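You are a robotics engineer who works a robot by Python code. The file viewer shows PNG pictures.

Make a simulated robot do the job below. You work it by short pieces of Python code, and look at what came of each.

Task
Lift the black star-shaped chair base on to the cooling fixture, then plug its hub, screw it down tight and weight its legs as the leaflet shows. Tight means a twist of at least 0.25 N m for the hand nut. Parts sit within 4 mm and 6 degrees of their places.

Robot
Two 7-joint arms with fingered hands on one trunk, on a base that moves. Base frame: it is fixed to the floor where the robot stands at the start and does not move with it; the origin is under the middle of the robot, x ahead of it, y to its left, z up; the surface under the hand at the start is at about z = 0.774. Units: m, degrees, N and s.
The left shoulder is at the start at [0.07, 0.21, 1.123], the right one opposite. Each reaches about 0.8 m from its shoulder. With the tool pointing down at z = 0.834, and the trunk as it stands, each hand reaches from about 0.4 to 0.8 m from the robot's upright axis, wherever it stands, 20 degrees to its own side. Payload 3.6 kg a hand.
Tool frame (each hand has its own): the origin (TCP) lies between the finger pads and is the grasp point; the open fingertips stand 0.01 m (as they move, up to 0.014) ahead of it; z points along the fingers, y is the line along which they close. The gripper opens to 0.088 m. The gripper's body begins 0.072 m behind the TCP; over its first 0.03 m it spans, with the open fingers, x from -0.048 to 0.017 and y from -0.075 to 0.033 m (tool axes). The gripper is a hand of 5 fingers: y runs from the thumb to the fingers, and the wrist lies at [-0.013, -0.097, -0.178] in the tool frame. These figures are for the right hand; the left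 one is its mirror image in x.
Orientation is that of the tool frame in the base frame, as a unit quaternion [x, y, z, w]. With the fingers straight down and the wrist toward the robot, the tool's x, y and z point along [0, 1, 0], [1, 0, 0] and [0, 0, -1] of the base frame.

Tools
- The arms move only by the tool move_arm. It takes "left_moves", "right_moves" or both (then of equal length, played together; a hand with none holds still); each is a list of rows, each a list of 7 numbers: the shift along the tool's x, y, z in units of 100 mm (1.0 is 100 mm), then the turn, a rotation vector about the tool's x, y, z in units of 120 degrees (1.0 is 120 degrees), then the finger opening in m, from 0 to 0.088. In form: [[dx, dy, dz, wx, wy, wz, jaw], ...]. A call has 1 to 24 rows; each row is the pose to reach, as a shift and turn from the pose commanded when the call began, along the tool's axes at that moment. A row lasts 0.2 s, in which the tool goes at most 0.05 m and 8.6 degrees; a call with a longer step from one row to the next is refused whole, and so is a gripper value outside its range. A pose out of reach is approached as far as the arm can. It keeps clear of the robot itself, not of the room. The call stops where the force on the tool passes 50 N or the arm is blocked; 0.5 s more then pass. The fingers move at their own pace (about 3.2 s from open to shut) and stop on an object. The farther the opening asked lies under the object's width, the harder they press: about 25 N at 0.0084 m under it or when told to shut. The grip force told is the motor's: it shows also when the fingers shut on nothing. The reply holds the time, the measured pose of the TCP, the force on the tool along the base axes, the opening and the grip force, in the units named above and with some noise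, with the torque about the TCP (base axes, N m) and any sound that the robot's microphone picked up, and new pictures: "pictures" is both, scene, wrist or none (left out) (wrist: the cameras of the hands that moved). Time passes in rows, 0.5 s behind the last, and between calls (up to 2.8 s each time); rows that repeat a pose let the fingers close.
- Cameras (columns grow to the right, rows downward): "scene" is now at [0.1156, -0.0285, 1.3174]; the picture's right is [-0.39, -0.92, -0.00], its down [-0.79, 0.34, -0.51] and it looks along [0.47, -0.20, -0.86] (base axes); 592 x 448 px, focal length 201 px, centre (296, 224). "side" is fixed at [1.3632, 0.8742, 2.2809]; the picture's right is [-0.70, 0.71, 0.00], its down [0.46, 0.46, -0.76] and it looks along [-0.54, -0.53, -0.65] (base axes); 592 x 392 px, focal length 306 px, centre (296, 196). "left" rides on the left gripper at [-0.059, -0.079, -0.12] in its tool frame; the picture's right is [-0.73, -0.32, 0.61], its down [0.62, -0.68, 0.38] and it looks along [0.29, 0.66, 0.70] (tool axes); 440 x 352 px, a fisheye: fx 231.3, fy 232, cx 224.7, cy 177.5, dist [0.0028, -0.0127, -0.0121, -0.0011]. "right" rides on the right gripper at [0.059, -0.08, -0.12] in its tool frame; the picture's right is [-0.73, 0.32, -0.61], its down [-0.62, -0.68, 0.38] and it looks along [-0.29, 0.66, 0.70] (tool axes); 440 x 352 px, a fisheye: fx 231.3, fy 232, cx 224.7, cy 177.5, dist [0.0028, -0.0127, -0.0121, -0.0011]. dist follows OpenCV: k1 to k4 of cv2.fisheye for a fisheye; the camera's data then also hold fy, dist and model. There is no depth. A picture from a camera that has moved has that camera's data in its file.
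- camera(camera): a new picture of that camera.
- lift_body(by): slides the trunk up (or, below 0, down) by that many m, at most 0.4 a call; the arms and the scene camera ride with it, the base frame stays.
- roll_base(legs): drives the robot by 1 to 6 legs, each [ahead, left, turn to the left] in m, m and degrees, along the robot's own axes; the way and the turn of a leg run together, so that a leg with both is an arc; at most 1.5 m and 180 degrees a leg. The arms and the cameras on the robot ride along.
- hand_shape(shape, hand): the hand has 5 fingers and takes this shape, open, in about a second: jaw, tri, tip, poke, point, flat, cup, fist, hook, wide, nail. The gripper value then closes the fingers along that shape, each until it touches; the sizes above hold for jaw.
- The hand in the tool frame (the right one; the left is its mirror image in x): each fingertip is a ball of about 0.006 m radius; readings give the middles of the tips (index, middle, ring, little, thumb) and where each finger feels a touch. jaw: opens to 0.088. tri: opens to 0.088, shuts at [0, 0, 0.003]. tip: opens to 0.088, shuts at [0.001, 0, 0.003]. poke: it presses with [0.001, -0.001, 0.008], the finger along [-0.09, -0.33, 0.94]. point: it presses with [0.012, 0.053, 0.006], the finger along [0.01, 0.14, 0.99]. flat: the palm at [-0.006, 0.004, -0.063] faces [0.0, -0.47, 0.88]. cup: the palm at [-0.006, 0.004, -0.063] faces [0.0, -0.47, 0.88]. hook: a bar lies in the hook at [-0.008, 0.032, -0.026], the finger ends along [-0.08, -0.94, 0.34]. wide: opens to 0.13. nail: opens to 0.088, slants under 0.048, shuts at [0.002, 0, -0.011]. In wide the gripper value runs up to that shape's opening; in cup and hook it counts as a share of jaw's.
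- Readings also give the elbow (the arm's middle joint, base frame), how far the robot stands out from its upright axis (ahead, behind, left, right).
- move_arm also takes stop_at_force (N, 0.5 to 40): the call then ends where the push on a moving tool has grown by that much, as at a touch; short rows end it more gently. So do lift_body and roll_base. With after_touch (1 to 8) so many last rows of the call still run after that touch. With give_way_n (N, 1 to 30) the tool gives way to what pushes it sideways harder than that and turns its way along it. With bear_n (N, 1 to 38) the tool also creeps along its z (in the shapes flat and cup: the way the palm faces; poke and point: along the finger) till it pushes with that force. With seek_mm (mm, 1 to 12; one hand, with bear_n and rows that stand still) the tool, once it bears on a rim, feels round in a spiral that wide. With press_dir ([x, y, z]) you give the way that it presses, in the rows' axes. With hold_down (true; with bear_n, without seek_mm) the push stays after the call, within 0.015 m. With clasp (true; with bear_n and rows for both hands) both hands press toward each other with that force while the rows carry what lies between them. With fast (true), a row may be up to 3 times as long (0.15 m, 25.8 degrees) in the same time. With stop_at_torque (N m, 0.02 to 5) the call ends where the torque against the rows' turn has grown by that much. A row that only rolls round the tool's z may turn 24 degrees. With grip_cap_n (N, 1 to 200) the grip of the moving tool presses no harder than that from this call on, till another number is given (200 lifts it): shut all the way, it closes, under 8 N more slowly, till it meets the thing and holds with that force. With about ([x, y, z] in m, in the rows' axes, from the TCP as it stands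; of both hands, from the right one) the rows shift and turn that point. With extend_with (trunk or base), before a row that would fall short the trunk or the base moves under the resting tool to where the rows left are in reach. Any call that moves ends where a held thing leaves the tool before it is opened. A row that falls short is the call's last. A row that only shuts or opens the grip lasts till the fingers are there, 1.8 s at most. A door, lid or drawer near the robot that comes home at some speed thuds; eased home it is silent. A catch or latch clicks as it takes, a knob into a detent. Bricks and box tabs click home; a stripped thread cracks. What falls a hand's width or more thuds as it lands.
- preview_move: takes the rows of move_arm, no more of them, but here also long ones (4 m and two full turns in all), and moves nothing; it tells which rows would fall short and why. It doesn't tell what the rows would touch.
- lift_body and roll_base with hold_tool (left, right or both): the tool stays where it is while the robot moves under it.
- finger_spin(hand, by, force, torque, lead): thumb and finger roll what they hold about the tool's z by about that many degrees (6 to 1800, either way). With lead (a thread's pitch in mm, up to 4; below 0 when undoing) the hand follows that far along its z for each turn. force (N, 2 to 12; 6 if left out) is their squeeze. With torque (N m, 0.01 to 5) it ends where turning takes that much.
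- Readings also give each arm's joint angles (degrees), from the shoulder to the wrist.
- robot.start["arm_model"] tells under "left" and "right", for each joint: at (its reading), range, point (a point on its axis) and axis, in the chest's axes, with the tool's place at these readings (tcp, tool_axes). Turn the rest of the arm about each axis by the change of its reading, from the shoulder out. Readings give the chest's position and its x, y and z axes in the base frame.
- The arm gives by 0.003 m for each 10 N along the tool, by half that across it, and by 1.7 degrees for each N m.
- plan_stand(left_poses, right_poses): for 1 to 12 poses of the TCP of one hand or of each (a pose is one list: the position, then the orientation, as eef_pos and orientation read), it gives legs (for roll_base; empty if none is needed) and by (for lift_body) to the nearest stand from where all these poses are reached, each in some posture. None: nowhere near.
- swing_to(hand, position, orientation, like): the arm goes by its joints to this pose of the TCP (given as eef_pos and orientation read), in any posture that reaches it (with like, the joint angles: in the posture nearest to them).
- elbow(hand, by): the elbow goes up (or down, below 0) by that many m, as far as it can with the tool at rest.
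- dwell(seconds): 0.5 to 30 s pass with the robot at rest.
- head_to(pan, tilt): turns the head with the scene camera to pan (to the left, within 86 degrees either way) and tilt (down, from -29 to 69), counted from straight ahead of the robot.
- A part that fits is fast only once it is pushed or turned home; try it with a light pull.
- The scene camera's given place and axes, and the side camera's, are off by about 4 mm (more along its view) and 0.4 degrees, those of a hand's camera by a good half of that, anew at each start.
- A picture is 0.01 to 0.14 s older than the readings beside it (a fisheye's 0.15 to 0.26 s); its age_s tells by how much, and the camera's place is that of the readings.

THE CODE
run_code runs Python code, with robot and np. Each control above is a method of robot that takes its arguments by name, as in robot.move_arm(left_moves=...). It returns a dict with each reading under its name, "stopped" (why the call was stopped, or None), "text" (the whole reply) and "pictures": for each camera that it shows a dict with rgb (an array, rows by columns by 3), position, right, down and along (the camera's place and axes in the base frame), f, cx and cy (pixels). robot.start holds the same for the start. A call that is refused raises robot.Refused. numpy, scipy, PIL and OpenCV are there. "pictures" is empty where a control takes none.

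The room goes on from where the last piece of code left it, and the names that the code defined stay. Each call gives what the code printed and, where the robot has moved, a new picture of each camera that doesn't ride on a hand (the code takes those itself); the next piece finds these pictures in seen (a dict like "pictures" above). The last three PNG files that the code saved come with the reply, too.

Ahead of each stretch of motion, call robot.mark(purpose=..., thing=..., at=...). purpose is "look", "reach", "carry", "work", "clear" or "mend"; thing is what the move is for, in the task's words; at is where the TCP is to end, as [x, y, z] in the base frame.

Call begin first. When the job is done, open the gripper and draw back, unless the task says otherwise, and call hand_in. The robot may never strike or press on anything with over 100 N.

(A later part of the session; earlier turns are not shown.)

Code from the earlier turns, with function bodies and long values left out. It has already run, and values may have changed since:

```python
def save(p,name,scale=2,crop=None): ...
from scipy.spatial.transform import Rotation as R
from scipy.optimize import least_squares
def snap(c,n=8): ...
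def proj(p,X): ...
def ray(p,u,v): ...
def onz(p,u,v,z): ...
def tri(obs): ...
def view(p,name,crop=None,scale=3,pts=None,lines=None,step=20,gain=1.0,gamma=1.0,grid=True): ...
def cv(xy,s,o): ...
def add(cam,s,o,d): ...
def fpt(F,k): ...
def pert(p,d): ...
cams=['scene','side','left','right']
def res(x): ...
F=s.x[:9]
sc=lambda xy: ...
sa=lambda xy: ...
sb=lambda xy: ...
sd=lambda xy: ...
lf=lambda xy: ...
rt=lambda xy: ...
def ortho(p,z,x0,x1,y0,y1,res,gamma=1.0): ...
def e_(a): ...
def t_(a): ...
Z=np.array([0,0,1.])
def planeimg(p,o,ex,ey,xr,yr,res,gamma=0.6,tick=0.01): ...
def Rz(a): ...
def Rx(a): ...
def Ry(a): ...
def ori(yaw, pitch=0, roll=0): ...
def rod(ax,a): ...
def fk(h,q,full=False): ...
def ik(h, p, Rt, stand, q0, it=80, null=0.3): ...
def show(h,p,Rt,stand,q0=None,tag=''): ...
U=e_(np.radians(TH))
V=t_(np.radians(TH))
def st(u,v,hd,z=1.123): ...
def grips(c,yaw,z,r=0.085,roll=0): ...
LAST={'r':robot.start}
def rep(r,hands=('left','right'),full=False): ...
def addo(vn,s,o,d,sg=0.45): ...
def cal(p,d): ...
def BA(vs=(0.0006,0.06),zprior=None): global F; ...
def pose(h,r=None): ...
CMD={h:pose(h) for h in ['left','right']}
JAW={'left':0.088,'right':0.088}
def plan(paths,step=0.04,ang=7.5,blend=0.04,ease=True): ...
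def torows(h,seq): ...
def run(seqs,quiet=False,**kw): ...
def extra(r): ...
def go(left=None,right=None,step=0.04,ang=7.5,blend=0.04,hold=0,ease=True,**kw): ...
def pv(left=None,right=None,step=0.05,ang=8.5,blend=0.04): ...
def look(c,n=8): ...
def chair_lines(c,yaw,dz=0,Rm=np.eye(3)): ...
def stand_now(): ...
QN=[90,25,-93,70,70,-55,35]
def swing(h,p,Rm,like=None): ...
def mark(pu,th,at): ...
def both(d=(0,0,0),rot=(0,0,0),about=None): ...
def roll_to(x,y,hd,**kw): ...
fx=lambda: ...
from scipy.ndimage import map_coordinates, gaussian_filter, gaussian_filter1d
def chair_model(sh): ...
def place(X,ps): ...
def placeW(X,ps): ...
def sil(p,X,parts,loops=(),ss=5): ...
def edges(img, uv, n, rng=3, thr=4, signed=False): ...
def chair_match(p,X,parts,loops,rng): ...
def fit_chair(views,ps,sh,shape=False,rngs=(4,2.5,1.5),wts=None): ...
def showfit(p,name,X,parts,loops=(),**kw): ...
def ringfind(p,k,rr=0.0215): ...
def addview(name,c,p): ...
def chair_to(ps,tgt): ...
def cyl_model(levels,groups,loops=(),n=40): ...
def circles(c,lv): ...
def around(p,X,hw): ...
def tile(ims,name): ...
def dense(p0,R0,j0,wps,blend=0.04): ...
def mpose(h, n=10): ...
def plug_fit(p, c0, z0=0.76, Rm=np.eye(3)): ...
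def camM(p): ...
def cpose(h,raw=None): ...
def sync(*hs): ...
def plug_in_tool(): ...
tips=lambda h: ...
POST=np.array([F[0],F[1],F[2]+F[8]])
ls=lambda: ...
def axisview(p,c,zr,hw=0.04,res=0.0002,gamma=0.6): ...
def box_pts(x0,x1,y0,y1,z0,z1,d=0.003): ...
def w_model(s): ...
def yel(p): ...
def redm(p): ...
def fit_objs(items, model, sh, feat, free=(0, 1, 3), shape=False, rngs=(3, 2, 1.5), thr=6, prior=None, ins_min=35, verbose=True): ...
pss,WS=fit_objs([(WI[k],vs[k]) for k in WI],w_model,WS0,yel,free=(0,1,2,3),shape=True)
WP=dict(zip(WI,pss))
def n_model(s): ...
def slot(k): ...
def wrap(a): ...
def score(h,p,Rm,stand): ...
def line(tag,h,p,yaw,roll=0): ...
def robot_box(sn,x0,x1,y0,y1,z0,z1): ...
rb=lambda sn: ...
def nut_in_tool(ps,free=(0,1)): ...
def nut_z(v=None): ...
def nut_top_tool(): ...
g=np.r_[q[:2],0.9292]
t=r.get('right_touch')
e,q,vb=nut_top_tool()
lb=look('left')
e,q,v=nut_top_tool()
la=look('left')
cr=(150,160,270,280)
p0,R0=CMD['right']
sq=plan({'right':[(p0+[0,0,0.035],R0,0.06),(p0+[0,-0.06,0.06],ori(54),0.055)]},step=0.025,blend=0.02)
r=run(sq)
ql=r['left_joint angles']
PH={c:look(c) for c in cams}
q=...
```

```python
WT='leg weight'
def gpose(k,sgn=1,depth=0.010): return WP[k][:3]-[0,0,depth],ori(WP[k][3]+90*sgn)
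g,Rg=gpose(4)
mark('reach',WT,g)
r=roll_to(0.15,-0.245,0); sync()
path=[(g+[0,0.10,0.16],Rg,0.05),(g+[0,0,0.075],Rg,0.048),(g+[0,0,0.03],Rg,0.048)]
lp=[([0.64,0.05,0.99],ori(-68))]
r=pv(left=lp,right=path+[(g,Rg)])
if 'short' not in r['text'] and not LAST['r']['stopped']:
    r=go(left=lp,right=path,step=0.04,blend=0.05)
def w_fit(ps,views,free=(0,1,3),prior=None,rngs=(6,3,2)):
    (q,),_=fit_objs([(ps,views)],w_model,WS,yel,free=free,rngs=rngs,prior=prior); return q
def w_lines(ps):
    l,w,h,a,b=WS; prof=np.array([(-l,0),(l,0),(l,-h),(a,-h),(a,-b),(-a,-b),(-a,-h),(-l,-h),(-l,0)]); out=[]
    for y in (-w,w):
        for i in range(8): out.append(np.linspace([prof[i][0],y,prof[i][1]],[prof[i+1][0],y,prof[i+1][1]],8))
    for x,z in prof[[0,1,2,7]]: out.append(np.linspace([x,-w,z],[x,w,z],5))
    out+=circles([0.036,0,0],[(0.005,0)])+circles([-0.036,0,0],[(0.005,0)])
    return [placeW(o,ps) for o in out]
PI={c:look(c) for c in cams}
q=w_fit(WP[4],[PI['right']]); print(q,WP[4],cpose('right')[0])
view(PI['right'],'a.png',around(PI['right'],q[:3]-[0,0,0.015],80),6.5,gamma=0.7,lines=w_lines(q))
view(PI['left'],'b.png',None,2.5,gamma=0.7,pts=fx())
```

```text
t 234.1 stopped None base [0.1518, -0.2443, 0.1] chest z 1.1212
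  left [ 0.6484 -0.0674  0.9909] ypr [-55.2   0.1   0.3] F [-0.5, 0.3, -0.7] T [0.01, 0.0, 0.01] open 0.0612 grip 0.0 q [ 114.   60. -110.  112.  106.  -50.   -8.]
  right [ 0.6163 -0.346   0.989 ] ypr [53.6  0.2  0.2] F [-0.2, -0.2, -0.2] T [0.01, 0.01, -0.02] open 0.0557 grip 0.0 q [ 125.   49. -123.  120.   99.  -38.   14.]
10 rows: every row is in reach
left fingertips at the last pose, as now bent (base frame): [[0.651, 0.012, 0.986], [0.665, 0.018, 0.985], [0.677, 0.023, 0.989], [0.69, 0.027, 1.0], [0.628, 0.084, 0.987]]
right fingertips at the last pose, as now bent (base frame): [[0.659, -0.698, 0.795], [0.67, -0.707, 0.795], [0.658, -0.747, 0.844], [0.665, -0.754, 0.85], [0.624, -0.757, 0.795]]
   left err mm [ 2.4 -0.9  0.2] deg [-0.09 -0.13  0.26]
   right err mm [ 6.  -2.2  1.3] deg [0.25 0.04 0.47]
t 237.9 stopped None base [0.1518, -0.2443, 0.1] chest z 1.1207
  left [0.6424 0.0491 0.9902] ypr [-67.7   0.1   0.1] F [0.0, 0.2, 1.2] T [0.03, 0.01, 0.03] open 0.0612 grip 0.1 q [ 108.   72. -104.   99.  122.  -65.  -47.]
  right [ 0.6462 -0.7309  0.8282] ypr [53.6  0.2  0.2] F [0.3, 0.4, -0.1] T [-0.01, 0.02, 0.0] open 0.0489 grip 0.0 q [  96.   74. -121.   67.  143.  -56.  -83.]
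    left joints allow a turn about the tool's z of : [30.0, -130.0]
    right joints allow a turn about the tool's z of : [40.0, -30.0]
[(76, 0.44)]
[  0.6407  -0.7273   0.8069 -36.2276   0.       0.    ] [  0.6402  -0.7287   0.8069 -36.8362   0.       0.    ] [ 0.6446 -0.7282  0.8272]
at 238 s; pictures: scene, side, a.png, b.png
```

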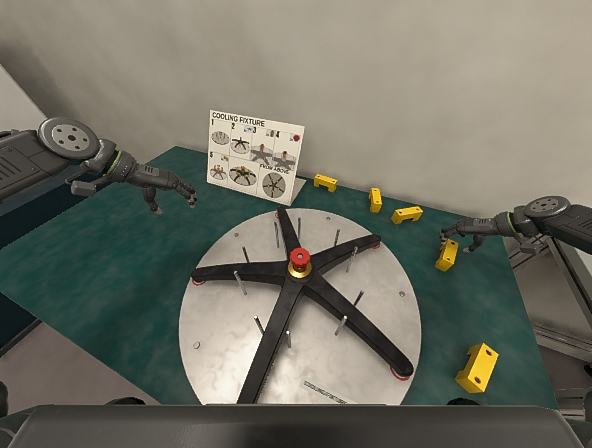

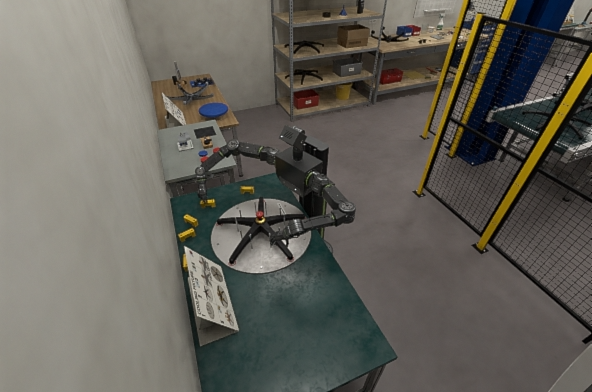

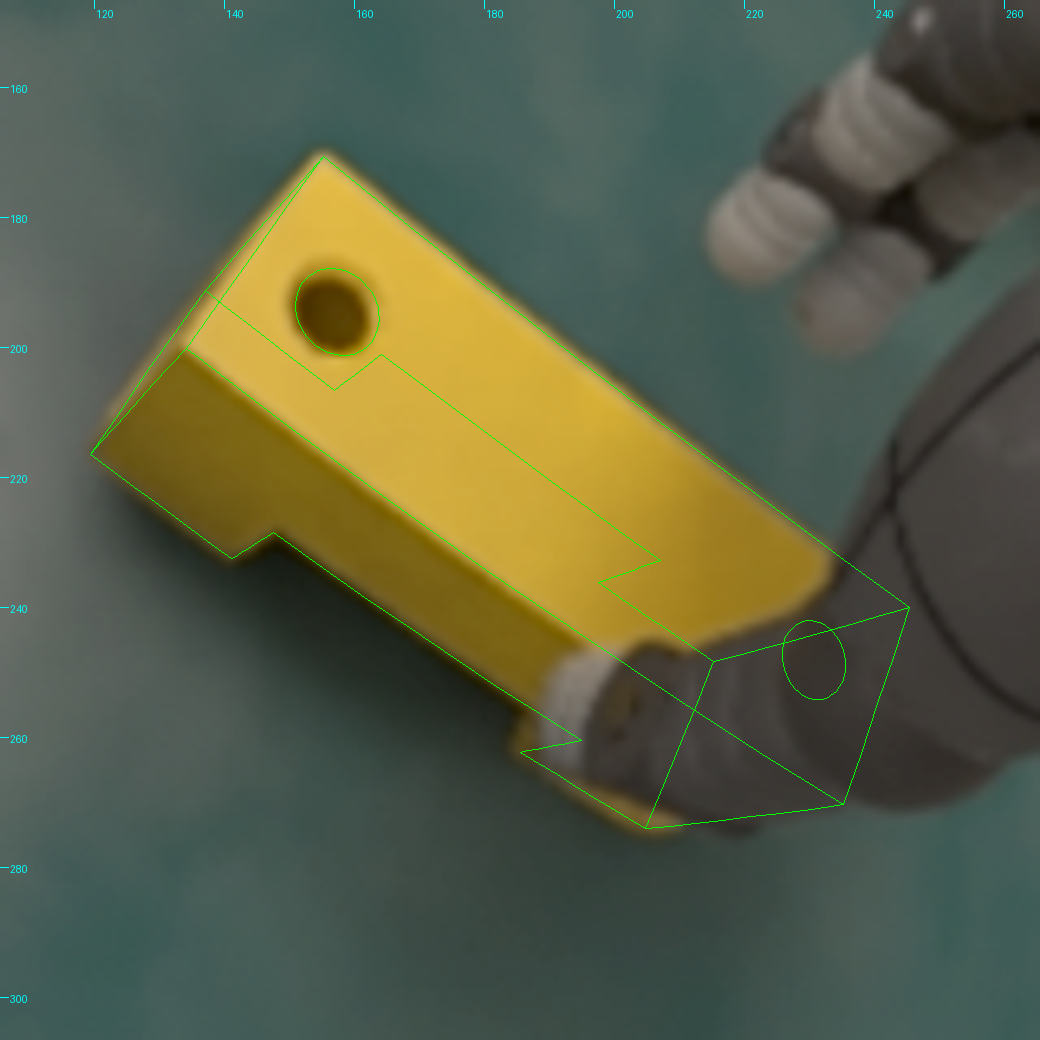

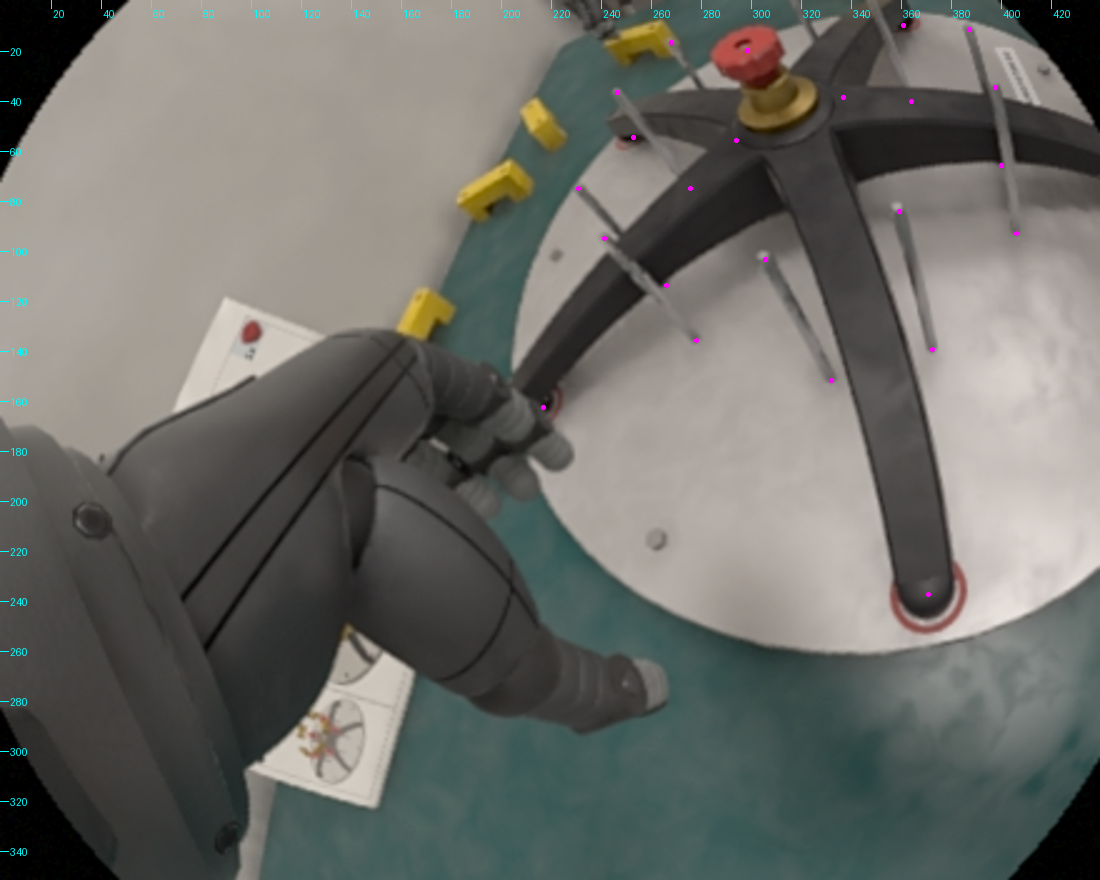

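```python
(q,),WS2=fit_objs([(q,[PI['right'],PI['scene']])],w_model,WS,yel,free=(0,1,3),shape=True); print(q,WS2)
WS=np.array([0.0478,0.015,0.0455,0.0243,0.028])
q=w_fit(q,[PI['right']]); print(q); WP[4]=q
def w_grip(h,k,g,Rg,lift=0.02):
    sync(h); mark('reach',WT,g); up=CMD[h][0][2]-g[2]
    r=go(**{h:[(g+[0,0,0.55*up],Rg,0.046),(g,Rg,0.044)]},step=0.007,quiet=True)
    p,Rm=cpose(h); q=w_fit(WP[k],[look(h)]); e=Rm.T@(q[:3]-[0,0,0.01]-p); print('weight in tool',e,q)
    if r['stopped'] or abs(e[0])>0.004 or abs(e[1])>0.003 or abs(e[2])>0.004: return False
    r=run({h:[(*CMD[h],0.0)]},grip_cap_n=22,quiet=True); t=r.get(h+'_touch')
    if not(t and t[0] and t[1] and t[4]): return False
    mark('carry',WT,g+[0,0,lift])
    r=go(**{h:[(g+[0,0,lift],Rg)]},step=0.006,quiet=True); return True
ok=w_grip('right',4,*gpose(4)); print(ok)
PI={c:look(c) for c in cams}
q=WP[4]+[0,0,0.02*ok,0,0,0]
q=w_fit(q,[PI['right'],PI['scene']],free=range(6),prior=np.array([.004]*3+[3]*3)); print(q,cpose('right')[0])
view(PI['right'],'a.png',around(PI['right'],q[:3]-[0,0,0.015],80),6.5,gamma=0.7,lines=w_lines(q))
```

```text
[(75, 0.19), (140, 0.18)]
[  0.6394  -0.7276   0.8069 -36.7156   0.       0.    ] [0.0469 0.0149 0.0433 0.0234 0.0244]
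[(76, 0.3)]
[  0.6412  -0.7273   0.8069 -36.3811   0.       0.    ]
t 239.5 stopped None base [0.1518, -0.2443, 0.1] chest z 1.122
  right [ 0.64   -0.7294  0.7978] ypr [53.5  0.1 -0.3] F [0.2, -0.1, -0.6] T [0.0, 0.03, -0.03] open 0.0438 grip 0.0 q [  87.   73. -116.   66.  144.  -52.  -86.]
    right joints allow a turn about the tool's z of : [30.0, -30.0]
[(78, 0.22)]
weight in tool [-0.0008 -0.0014  0.0006] [  0.6406  -0.7282   0.8069 -36.0649   0.       0.    ]
t 241.4 stopped None base [0.1518, -0.2443, 0.1] chest z 1.122
  right [ 0.6398 -0.7295  0.7975] ypr [53.5  0.1 -0.3] F [-0.6, 0.5, 0.1] T [0.0, 0.01, -0.04] open 0.0212 grip 22.0 q [  87.   73. -116.   66.  144.  -52.  -86.]
    left_mean force : [0.0, 0.1, -0.02]
    right_mean force : [0.07, 0.03, 0.17]
    right_touch : [[0.0081, 0.0142, 0.0032], [-0.0074, 0.0137, 0.0029], None, None, [-0.0004, -0.0164, 0.0021]]
    right joints allow a turn about the tool's z of : [30.0, -30.0]
t 242.8 stopped None base [0.1518, -0.2443, 0.1] chest z 1.1219
  right [ 0.6407 -0.7309  0.8173] ypr [53.5  0.1 -0.3] F [-0.3, 0.4, -7.2] T [0.0, 0.0, 0.0] open 0.0209 grip 21.8 q [  90.   75. -115.   69.  140.  -54.  -83.]
    right_touch : [[0.0079, 0.0139, 0.0031], [-0.0075, 0.0136, 0.0034], None, None, [0.0008, -0.0161, 0.0017]]
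    right joints allow a turn about the tool's z of : [30.0, -30.0]
True
[(105, 0.14), (104, 0.12)]
[  0.6405  -0.7302   0.8245 -36.3007  -0.2123   0.3148] [ 0.6403 -0.729   0.8162]
at 243 s; pictures: scene, side, a.png
```

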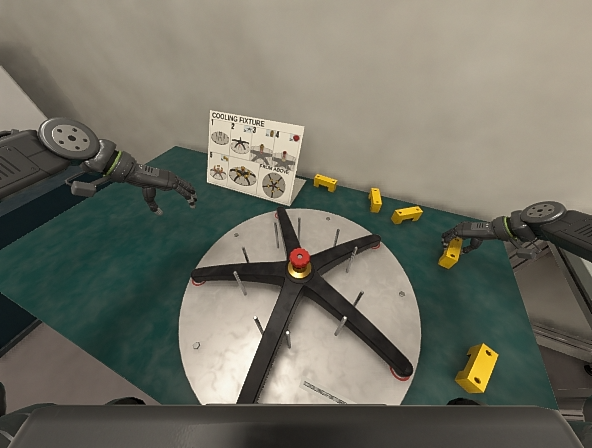

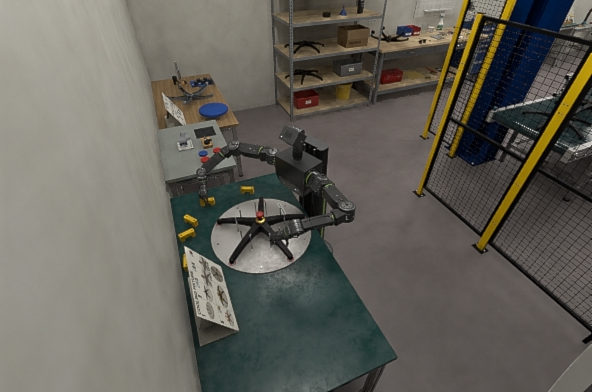

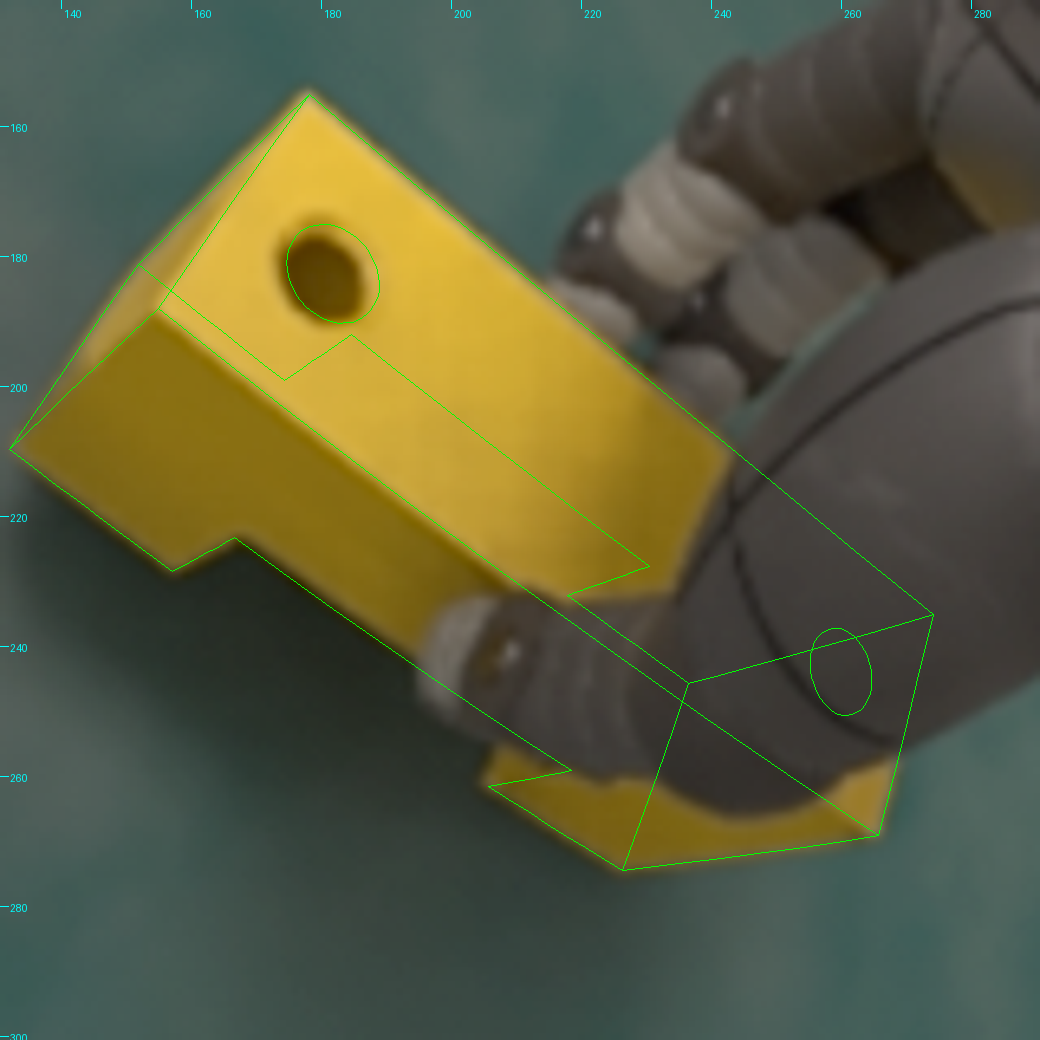

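```python
def Rps(ps): return Rx(ps[4])@Ry(ps[5])@Rz(ps[3])
def ps_of(p,Rm): a=R.from_matrix(Rm).as_euler('XYZ',degrees=True); return np.r_[p,a[2],a[0],a[1]]
def inhand(h,ps): p,Rm=cpose(h); return Rm.T@(ps[:3]-p),Rm.T@Rps(ps)
def held(h,T): p,Rm=cpose(h); return ps_of(p+Rm@T[0],Rm@T[1])
def tool_for(T,ps): Rm=Rps(ps)@T[1].T; return np.array(ps[:3])-Rm@T[0],Rm
def slot_ps(k,z,near):
    p,a=slot(k); y=a+90; y=near+(wrap(2*(y-near))/2); return np.array([p[0],p[1],z,y,0,0])
T=inhand('right',q); print(T)
RT=F[2]+F[7]
p0=CMD['right'][0]; hv=tool_for(T,slot_ps(4,RT+0.0455+0.012,0))
path=[(p0+[0,0.05,0.15],ori(58)),([0.6,-0.35,1.0],ori(72)),(hv[0]+[0,0,0.05],hv[1]),hv]
r=pv(right=path+[(hv[0]-[0,0,0.08],hv[1])])
if 'short' not in r['text']:
    mark('carry',WT,hv[0]-[0,0,0.075])
    r=go(right=path,step=0.037,blend=0.07)
PJ={c:look(c) for c in cams}
q=held('right',T); print(q)
q=w_fit(q,[PJ['right'],PJ['scene'],PJ['left']],free=range(6),prior=np.array([.004]*3+[3]*3),rngs=(4,2,1.5)); print(q,slot_ps(4,0,0))
def rod_lines(k): return [np.linspace(fpt(F,('b',k,s)),fpt(F,('t',k,s)),12) for s in (-1,1)]
c=slot(4)[0]+[0,0,0.915]
view(PJ['right'],'a.png',around(PJ['right'],c,90),6,gamma=0.7,lines=w_lines(q)+rod_lines(4))
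view(PJ['left'],'b.png',around(PJ['left'],c,70),7,gamma=0.7,lines=w_lines(q)+rod_lines(4))
view(PJ['scene'],'c.png',around(PJ['scene'],c,40),12,gamma=0.7,lines=w_lines(q)+rod_lines(4))
```

```text
(array([-0.0009, -0.0008, -0.0084]), array([[-1.    ,  0.005 , -0.0069],
       [ 0.0049,  1.    ,  0.0072],
       [ 0.007 ,  0.0072, -1.    ]]))
18 rows: every row is in reach
right fingertips at the last pose, as now bent (base frame): [[0.542, -0.089, 0.866], [0.558, -0.09, 0.866], [0.568, -0.113, 0.924], [0.578, -0.114, 0.928], [0.547, -0.127, 0.867]]
   right err mm [-2.8 -1.7 -0.1] deg [ 0.06 -0.16  0.06]
t 248.8 stopped None base [0.1518, -0.2443, 0.1] chest z 1.1214
  right [ 0.5474 -0.1066  0.9497] ypr [85.1  0.5 -0.6] F [-0.5, 0.3, -7.0] T [0.0, 0.02, 0.0] open 0.0203 grip 21.9 q [ 108.   11. -107.  105.   99.  -35.    8.]
    right_touch : [[0.0072, 0.0143, 0.0024], [-0.0082, 0.0138, 0.0031], None, None, [-0.0006, -0.0158, 0.0019]]
    right joints allow a turn about the tool's z of : [110.0, -80.0]
[ 0.5478 -0.1073  0.9576 -4.8305 -0.1335 -0.1018]
[(79, 0.84), (90, 0.18), (115, 0.2)]
[ 0.547  -0.109   0.9591 -2.7616  0.781  -2.025 ] [ 0.551  -0.1059  0.     -4.7097  0.      0.    ]
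at 249 s; pictures: scene, side, a.png, b.png, c.png
```

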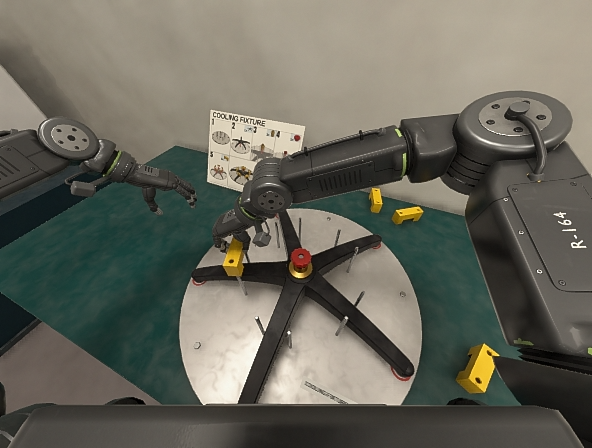

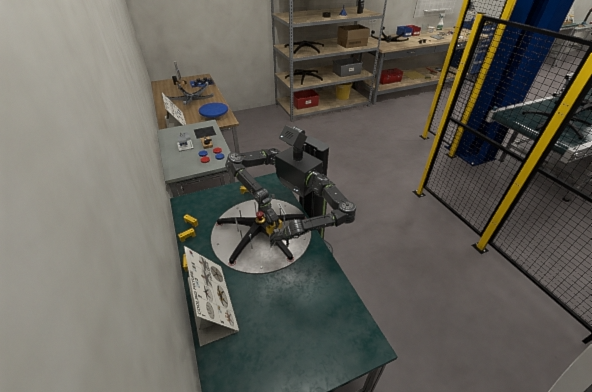

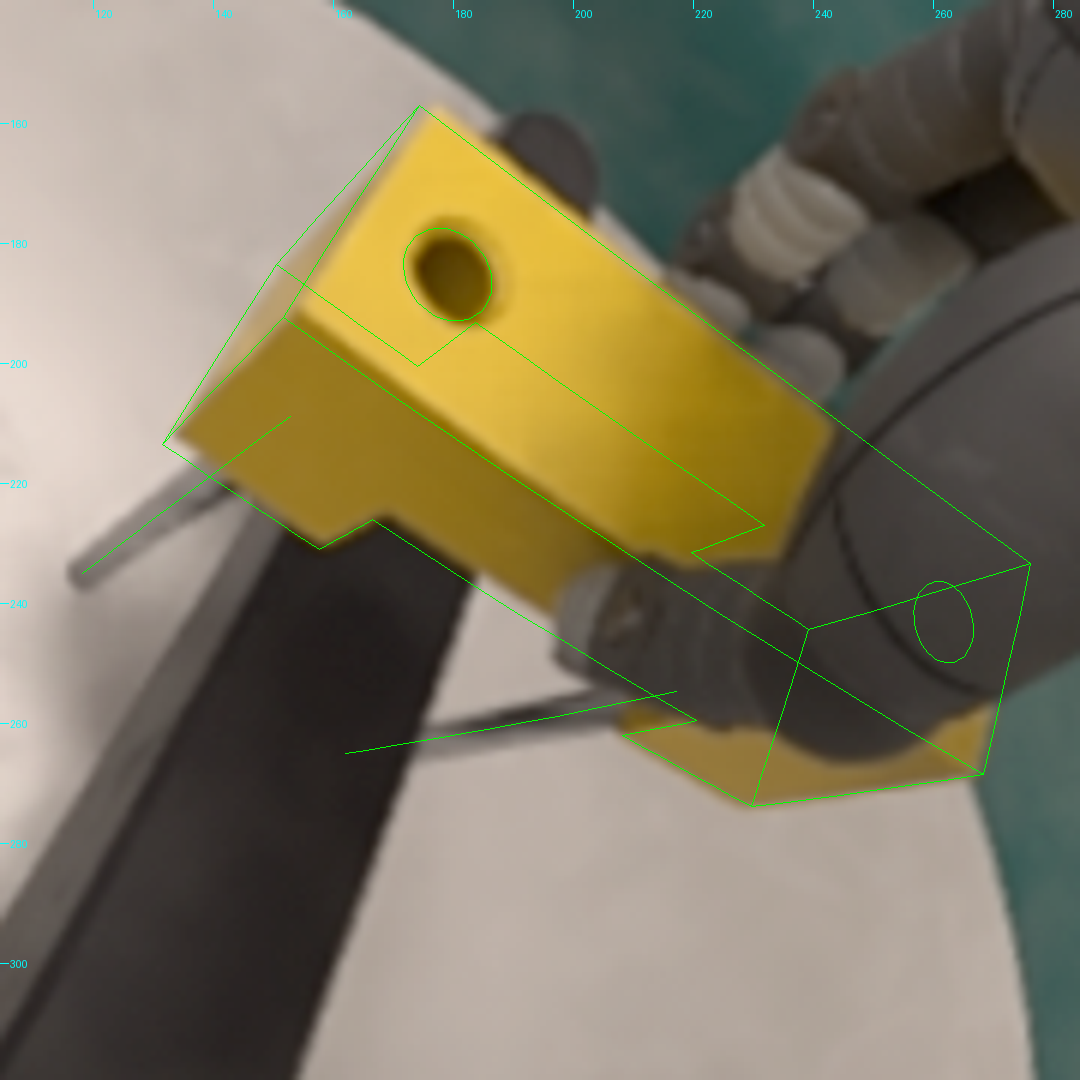

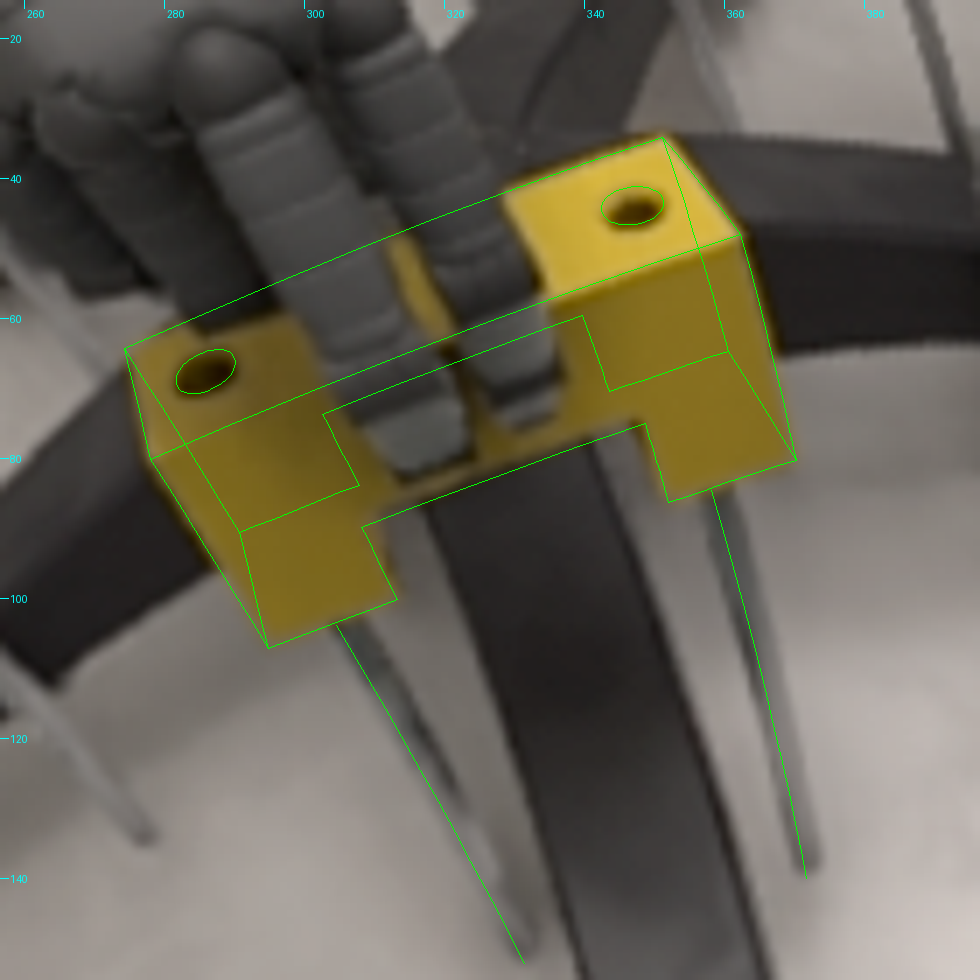

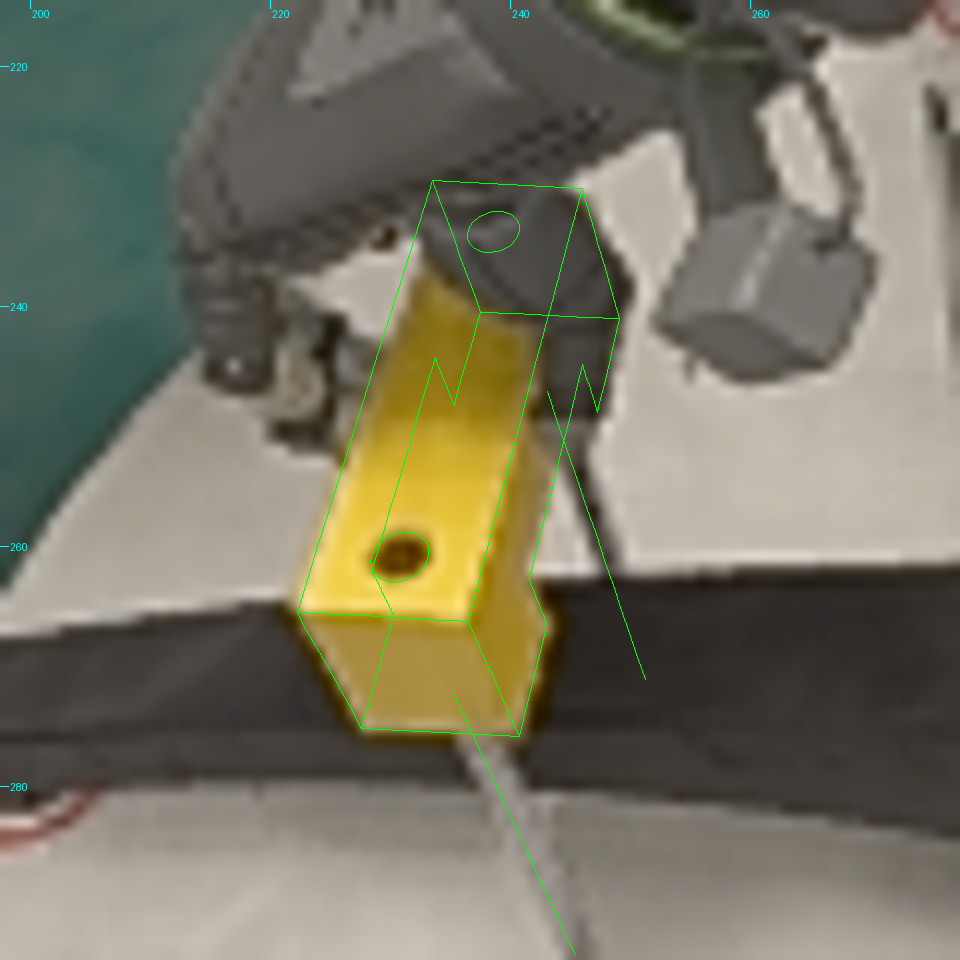

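```python
def rod_off(p,k,s,zr=(0.79,0.897),w=0.0034):
    c=fpt(F,('b',k,s)); d=np.r_[c[:2]-p['position'][:2],0]; hd=np.linalg.norm(d); d/=hd; ex=np.cross(d,Z)
    xs=np.arange(-0.009,0.00901,0.0001); zs=np.arange(zr[0],zr[1],0.002); Xg,Zg=np.meshgrid(xs,zs)
    uv=proj(p,np.r_[c[:2],0]+Xg.ravel()[:,None]*ex+Zg.ravel()[:,None]*Z)
    a=map_coordinates(p['rgb'].astype(float).mean(2),uv.T[::-1],order=3,mode='nearest').reshape(Xg.shape)
    y=map_coordinates(yel(p),uv.T[::-1],order=1,mode='nearest').reshape(Xg.shape)
    g=np.abs(gaussian_filter1d(a,4,axis=1,order=1)); g=g/(g.max(1,keepdims=True)+0.7); n=int(round(w/0.0001))
    sc=np.sqrt(g[:,:-2*n]*g[:,2*n:])[y.max(1)<40].sum(0)
    return ex,xs[n:-n][sc.argmax()],sc.max()
def w_joint(ps,views,k,prior=np.array([.005]*3+[1.0]*3),rngs=(4,2,1.5),vsig=0.0012):
    ro=[[rod_off(p,k,s) for s in (-1,1)] for p in views]
    print('rod offsets mm',[[(round(o*1000,1),round(float(s_),1)) for _,o,s_ in r_] for r_ in ro])
    X,parts,loops=w_model(WS); x=np.r_[ps,np.zeros(3*len(views))]; ps=np.array(ps)
    for rng in rngs:
        Ms=[]
        for i,p in enumerate(views):
            ix,uv,n=sil(p,placeW(X,x[:6])+x[6+3*i:9+3*i],parts); ok,tg,ins=edges(yel(p),uv,n,rng,6,True); ok&=ins[:,0]>45; Ms.append((ix[ok],tg[ok],n[ok]))
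        def rs(x,det=False):
            Xw=placeW(X,x[:6]); o=[];dd=[]
            for i,(p,(ix,tg,n)) in enumerate(zip(views,Ms)):
                t=x[6+3*i:9+3*i]; e=((proj(p,Xw[ix]+t)-tg)*n).sum(1); dd.append((len(e),round(float(np.median(np.abs(e))),2),(t*1000).round(1)))
                o+=[np.sign(e)*np.sqrt(np.log1p((e/0.4)**2))*0.45,t/vsig,[(t@ex-of)/0.0003*min(1,s_/15)*(s_>5)*(abs(of)<0.004) for ex,of,s_ in ro[i]]]
            return dd if det else np.concatenate(o+[(x[:6]-ps)/prior])
        x=least_squares(rs,x,x_scale=np.r_[[.001]*3,[.5]*3,[.001]*(3*len(views))]).x
    print(rs(x,True)); q=x[:6]; tg=slot_ps(k,0,q[3])
    print('pose',q,'foot centre off mm',((placeW(np.array([[0,0,-0.0455]]),q)[0]-tg[:3])[:2]*1000).round(1),'top off',((q[:2]-tg[:2])*1000).round(1),'yaw off',round(q[3]-tg[3],2))
    return q
q=w_joint(held('right',T),[PJ['right'],PJ['scene'],PJ['left']],4)
q2=w_joint(held('right',T),[PJ['right']],4)
q3=w_joint(held('right',T),[PJ['scene'],PJ['left']],4)
```

```text
rod offsets mm [[(np.float64(0.4), 21.7), (np.float64(0.3), 22.6)], [(np.float64(1.0), 11.8), (np.float64(0.8), 18.1)], [(np.float64(2.0), 25.1), (np.float64(0.6), 30.9)]]
[(100, 0.27, array([ 0.5,  0.3, -0.4])), (89, 0.2, array([-0.2, -1.2, -0.8])), (115, 0.24, array([-1.3, -2. ,  1.2]))]
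pose [ 0.5486 -0.1073  0.9573 -3.7776  0.0011 -0.9793] foot centre off mm [-1.7 -1.4] top off [-2.4 -1.4] yaw off 0.93
rod offsets mm [[(np.float64(0.4), 21.7), (np.float64(0.3), 22.6)]]
[(99, 0.21, array([ 0.2, -0.3, -0.1]))]
pose [ 0.5494 -0.1064  0.9565 -3.7873 -0.279  -0.3307] foot centre off mm [-1.3 -0.7] top off [-1.6 -0.5] yaw off 0.92
rod offsets mm [[(np.float64(1.0), 11.8), (np.float64(0.8), 18.1)], [(np.float64(2.0), 25.1), (np.float64(0.6), 30.9)]]
[(89, 0.16, array([-0.3, -1.2, -0.6])), (115, 0.23, array([-1.3, -1.5,  0.6]))]
pose [ 0.5486 -0.1082  0.9577 -4.3813  0.1227 -0.7717] foot centre off mm [-1.8 -2.2] top off [-2.4 -2.3] yaw off 0.33
at 249 s; pictures: none, as the robot has not moved
```

```python
def w_insert(h,q,k,f=6):
    global T
    T=inhand(h,q); sync(h)
    a=tool_for(T,slot_ps(k,max(q[2]-0.007,min(q[2],RT+0.049)),q[3])); b=tool_for(T,slot_ps(k,0.877,q[3]))
    mark('carry',WT,b[0]+[0,0,0.007])
    r=go(**{h:[a,b]},step=0.005,ang=2,blend=0.002,stop_at_force=f,quiet=True)
    q=held(h,T); print('weight now',q); return q
q=w_insert('right',q,4)
PJ={c:look(c) for c in cams}
c=slot(4)[0]+[0,0,0.87]
view(PJ['right'],'a.png',around(PJ['right'],c,90),6,gamma=0.7)
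view(PJ['left'],'b.png',around(PJ['left'],c,70),7,gamma=0.7)
```

```text
t 252.8 stopped stopped in row 18 (right hand): the force on the tool changed by as much as was asked; the commanded pose now lies on the row's line, as far along as the tool got base [0.1518, -0.2442, 0.1] chest z 1.1205
  right [ 0.5512 -0.1047  0.8787] ypr [84.4  0.1  0.2] F [0.2, 1.6, -2.9] T [0.01, 0.01, 0.01] open 0.0205 grip 22.3 q [ 103.    8. -114.  103.   90.  -28.   12.]
    right_touch : [[0.0062, 0.0147, 0.003], [-0.0074, 0.0139, 0.0034], None, None, [-0.0001, -0.016, 0.0028]]
    right joints allow a turn about the tool's z of : [0.0, 0.0]
    stopped in row 18 (right hand) : the force on the tool changed by as much as was asked; the commanded pose now lies on the row's line, as far along as the tool got
weight now [ 0.5509 -0.1047  0.8869 -4.3551 -0.0357 -0.2049]
at 253 s; pictures: scene, side, a.png, b.png
```

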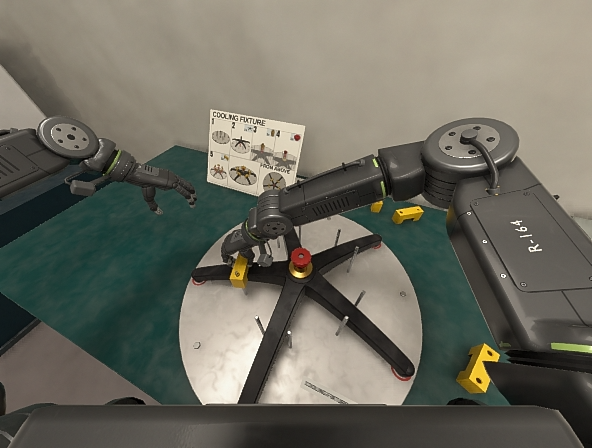

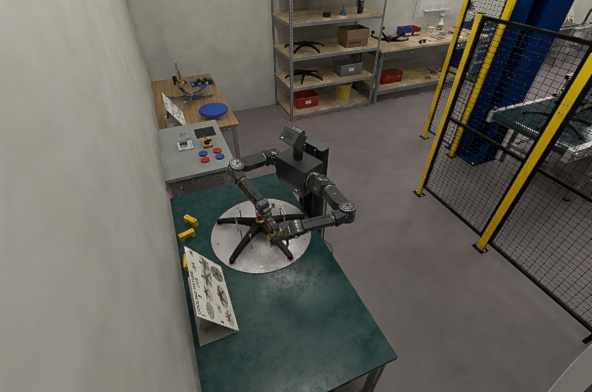

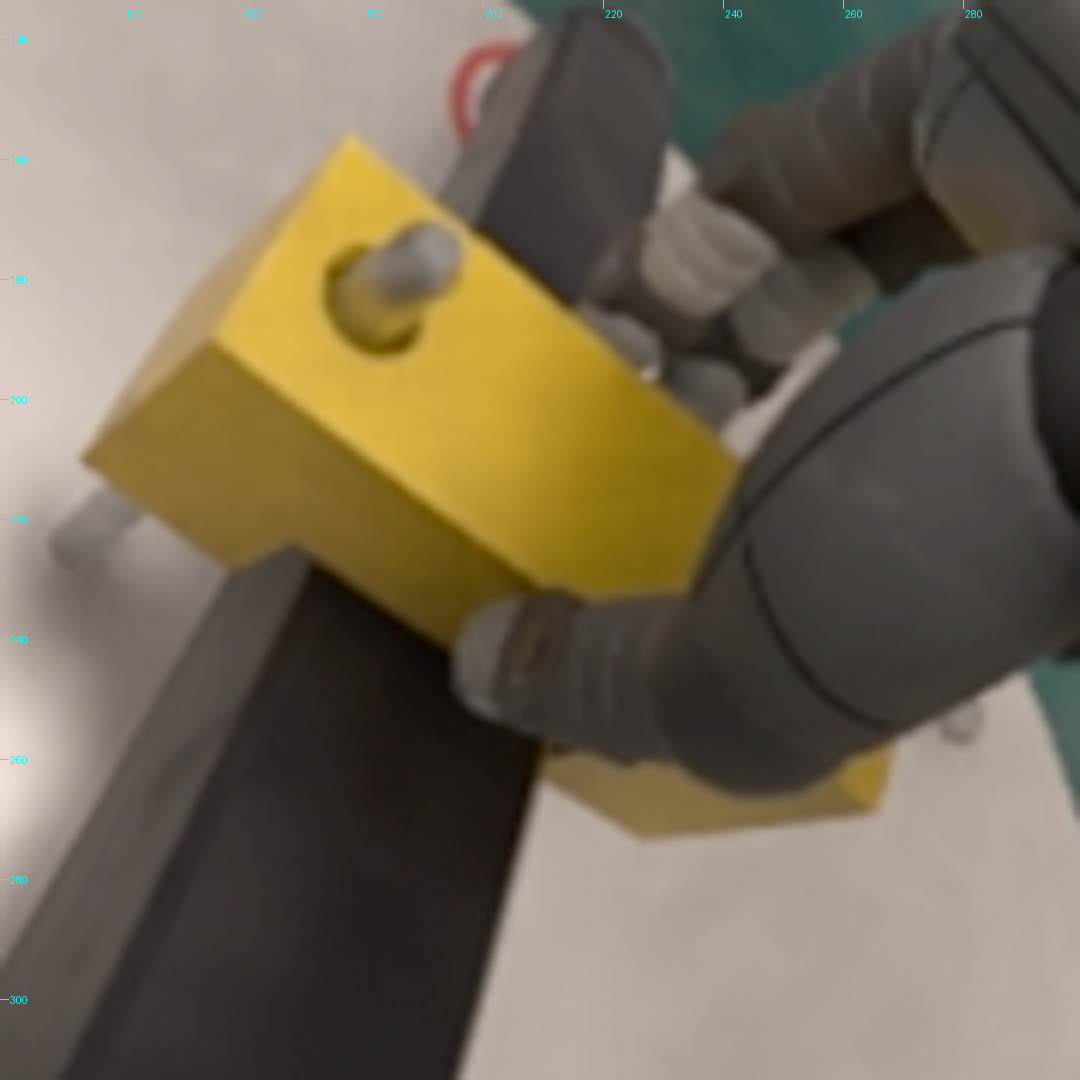

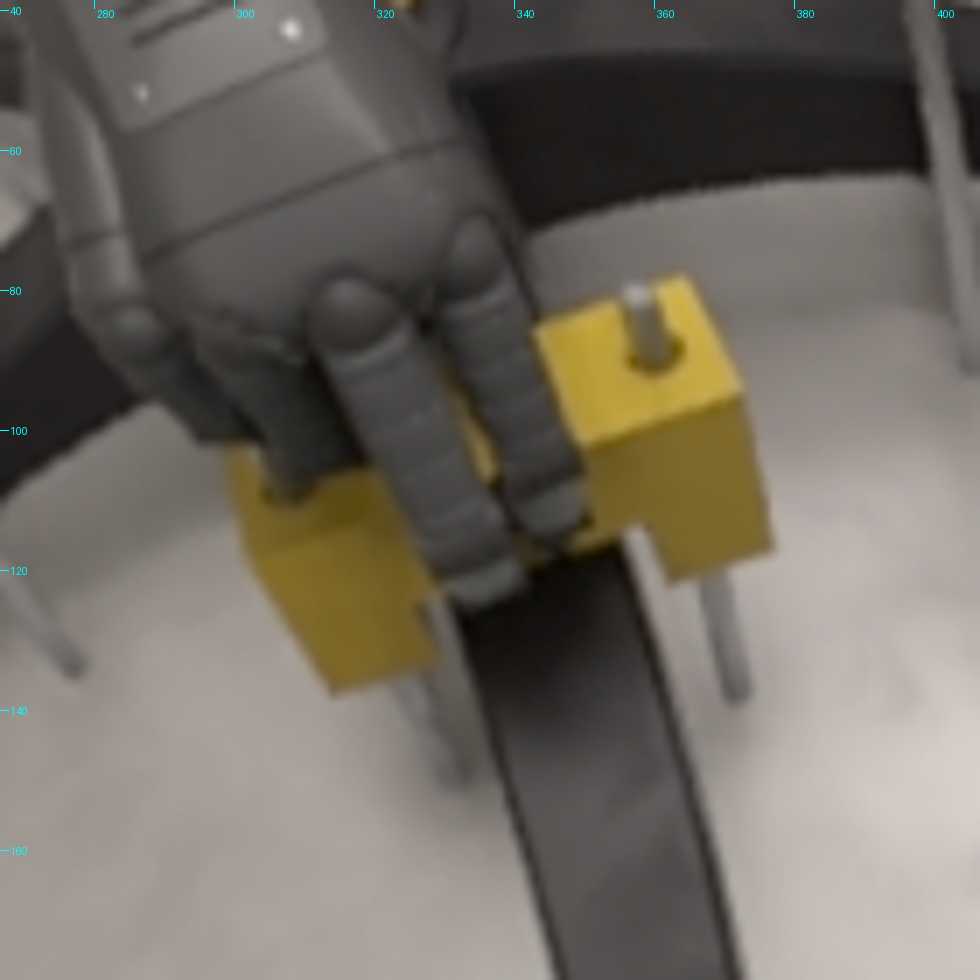

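```python
def w_release(h,rise=0.05,then=None,other=None,step=0.04,blend=0.04):
    p0,R0=CMD[h]; mark('clear',WT,p0+[0,0,rise]); JAW[h]=0.046
    sq=plan({h:[(p0+[0,0,rise],R0,0.046)]},step=0.02); sq[h]=[(p0,R0,0.046)]+sq[h]
    return run(sq,quiet=True)
r=w_release('right')
g,Rg=gpose(3); p0=CMD['right'][0]
path=[(p0+[0.04,-0.01,0.055],ori(78)),([0.74,-0.45,0.97],ori(35)),(g+[0,0,0.085],Rg,0.048),(g+[0,0,0.03],Rg,0.048)]
r=pv(right=path+[(g,Rg)])
if 'short' not in r['text']:
    mark('reach',WT,g)
    r=go(right=path,step=0.042,blend=0.05,quiet=True)
PI={c:look(c) for c in cams}
q=w_fit(WP[3],[PI['right']]); print(q,WP[3],cpose('right')[0])
view(PI['right'],'a.png',None,2.5,gamma=0.7,lines=w_lines(q))
qq=w_joint(slot_ps(4,0.886,0),[PI['scene'],PI['left']],4,prior=np.array([.005]*3+[3]*3))
view(PI['left'],'b.png',around(PI['left'],qq[:3],70),7,gamma=0.7,lines=w_lines(qq))
```

```text
t 255.6 stopped None base [0.1518, -0.2443, 0.1] chest z 1.12
  right [ 0.5519 -0.1055  0.9304] ypr [84.4  0.1  0.1] F [-1.0, 0.4, -0.7] T [0.0, 0.03, -0.01] open 0.0469 grip 0.0 q [ 106.   10. -109.  104.   97.  -34.    8.]
    right joints allow a turn about the tool's z of : [0.0, -80.0]
16 rows: every row is in reach
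right fingertips at the last pose, as now bent (base frame): [[0.843, -0.653, 0.792], [0.846, -0.666, 0.792], [0.815, -0.688, 0.842], [0.817, -0.698, 0.848], [0.787, -0.672, 0.793]]
t 260.0 stopped None base [0.1518, -0.2443, 0.1] chest z 1.1247
  right [ 0.8156 -0.667   0.8276] ypr [12.5 -0.1  0.1] F [-0.5, 0.7, -0.1] T [-0.01, 0.03, 0.04] open 0.0481 grip 0.1 q [  86.   48. -112.   49.  120.  -35.  -24.]
    right joints allow a turn about the tool's z of : [10.0, -20.0]
[(66, 0.23)]
[  0.819   -0.6648   0.8069 -76.5043   0.       0.    ] [  0.8167  -0.664    0.8069 -77.4519   0.       0.    ] [ 0.8158 -0.6663  0.8248]
rod offsets mm [[(np.float64(-5.6), 0.0), (np.float64(0.3), 3.3)], [(np.float64(2.7), 5.3), (np.float64(1.5), 10.4)]]
[(145, 0.21, array([0.8, 1. , 0.1])), (140, 0.17, array([-1.8, -1.3, -0.1]))]
pose [ 0.5507 -0.1067  0.8871 -4.4888  0.7117 -0.4405] foot centre off mm [ 0.1 -0.2] top off [-0.3 -0.8] yaw off 0.22
at 260 s; pictures: scene, side, a.png, b.png
```

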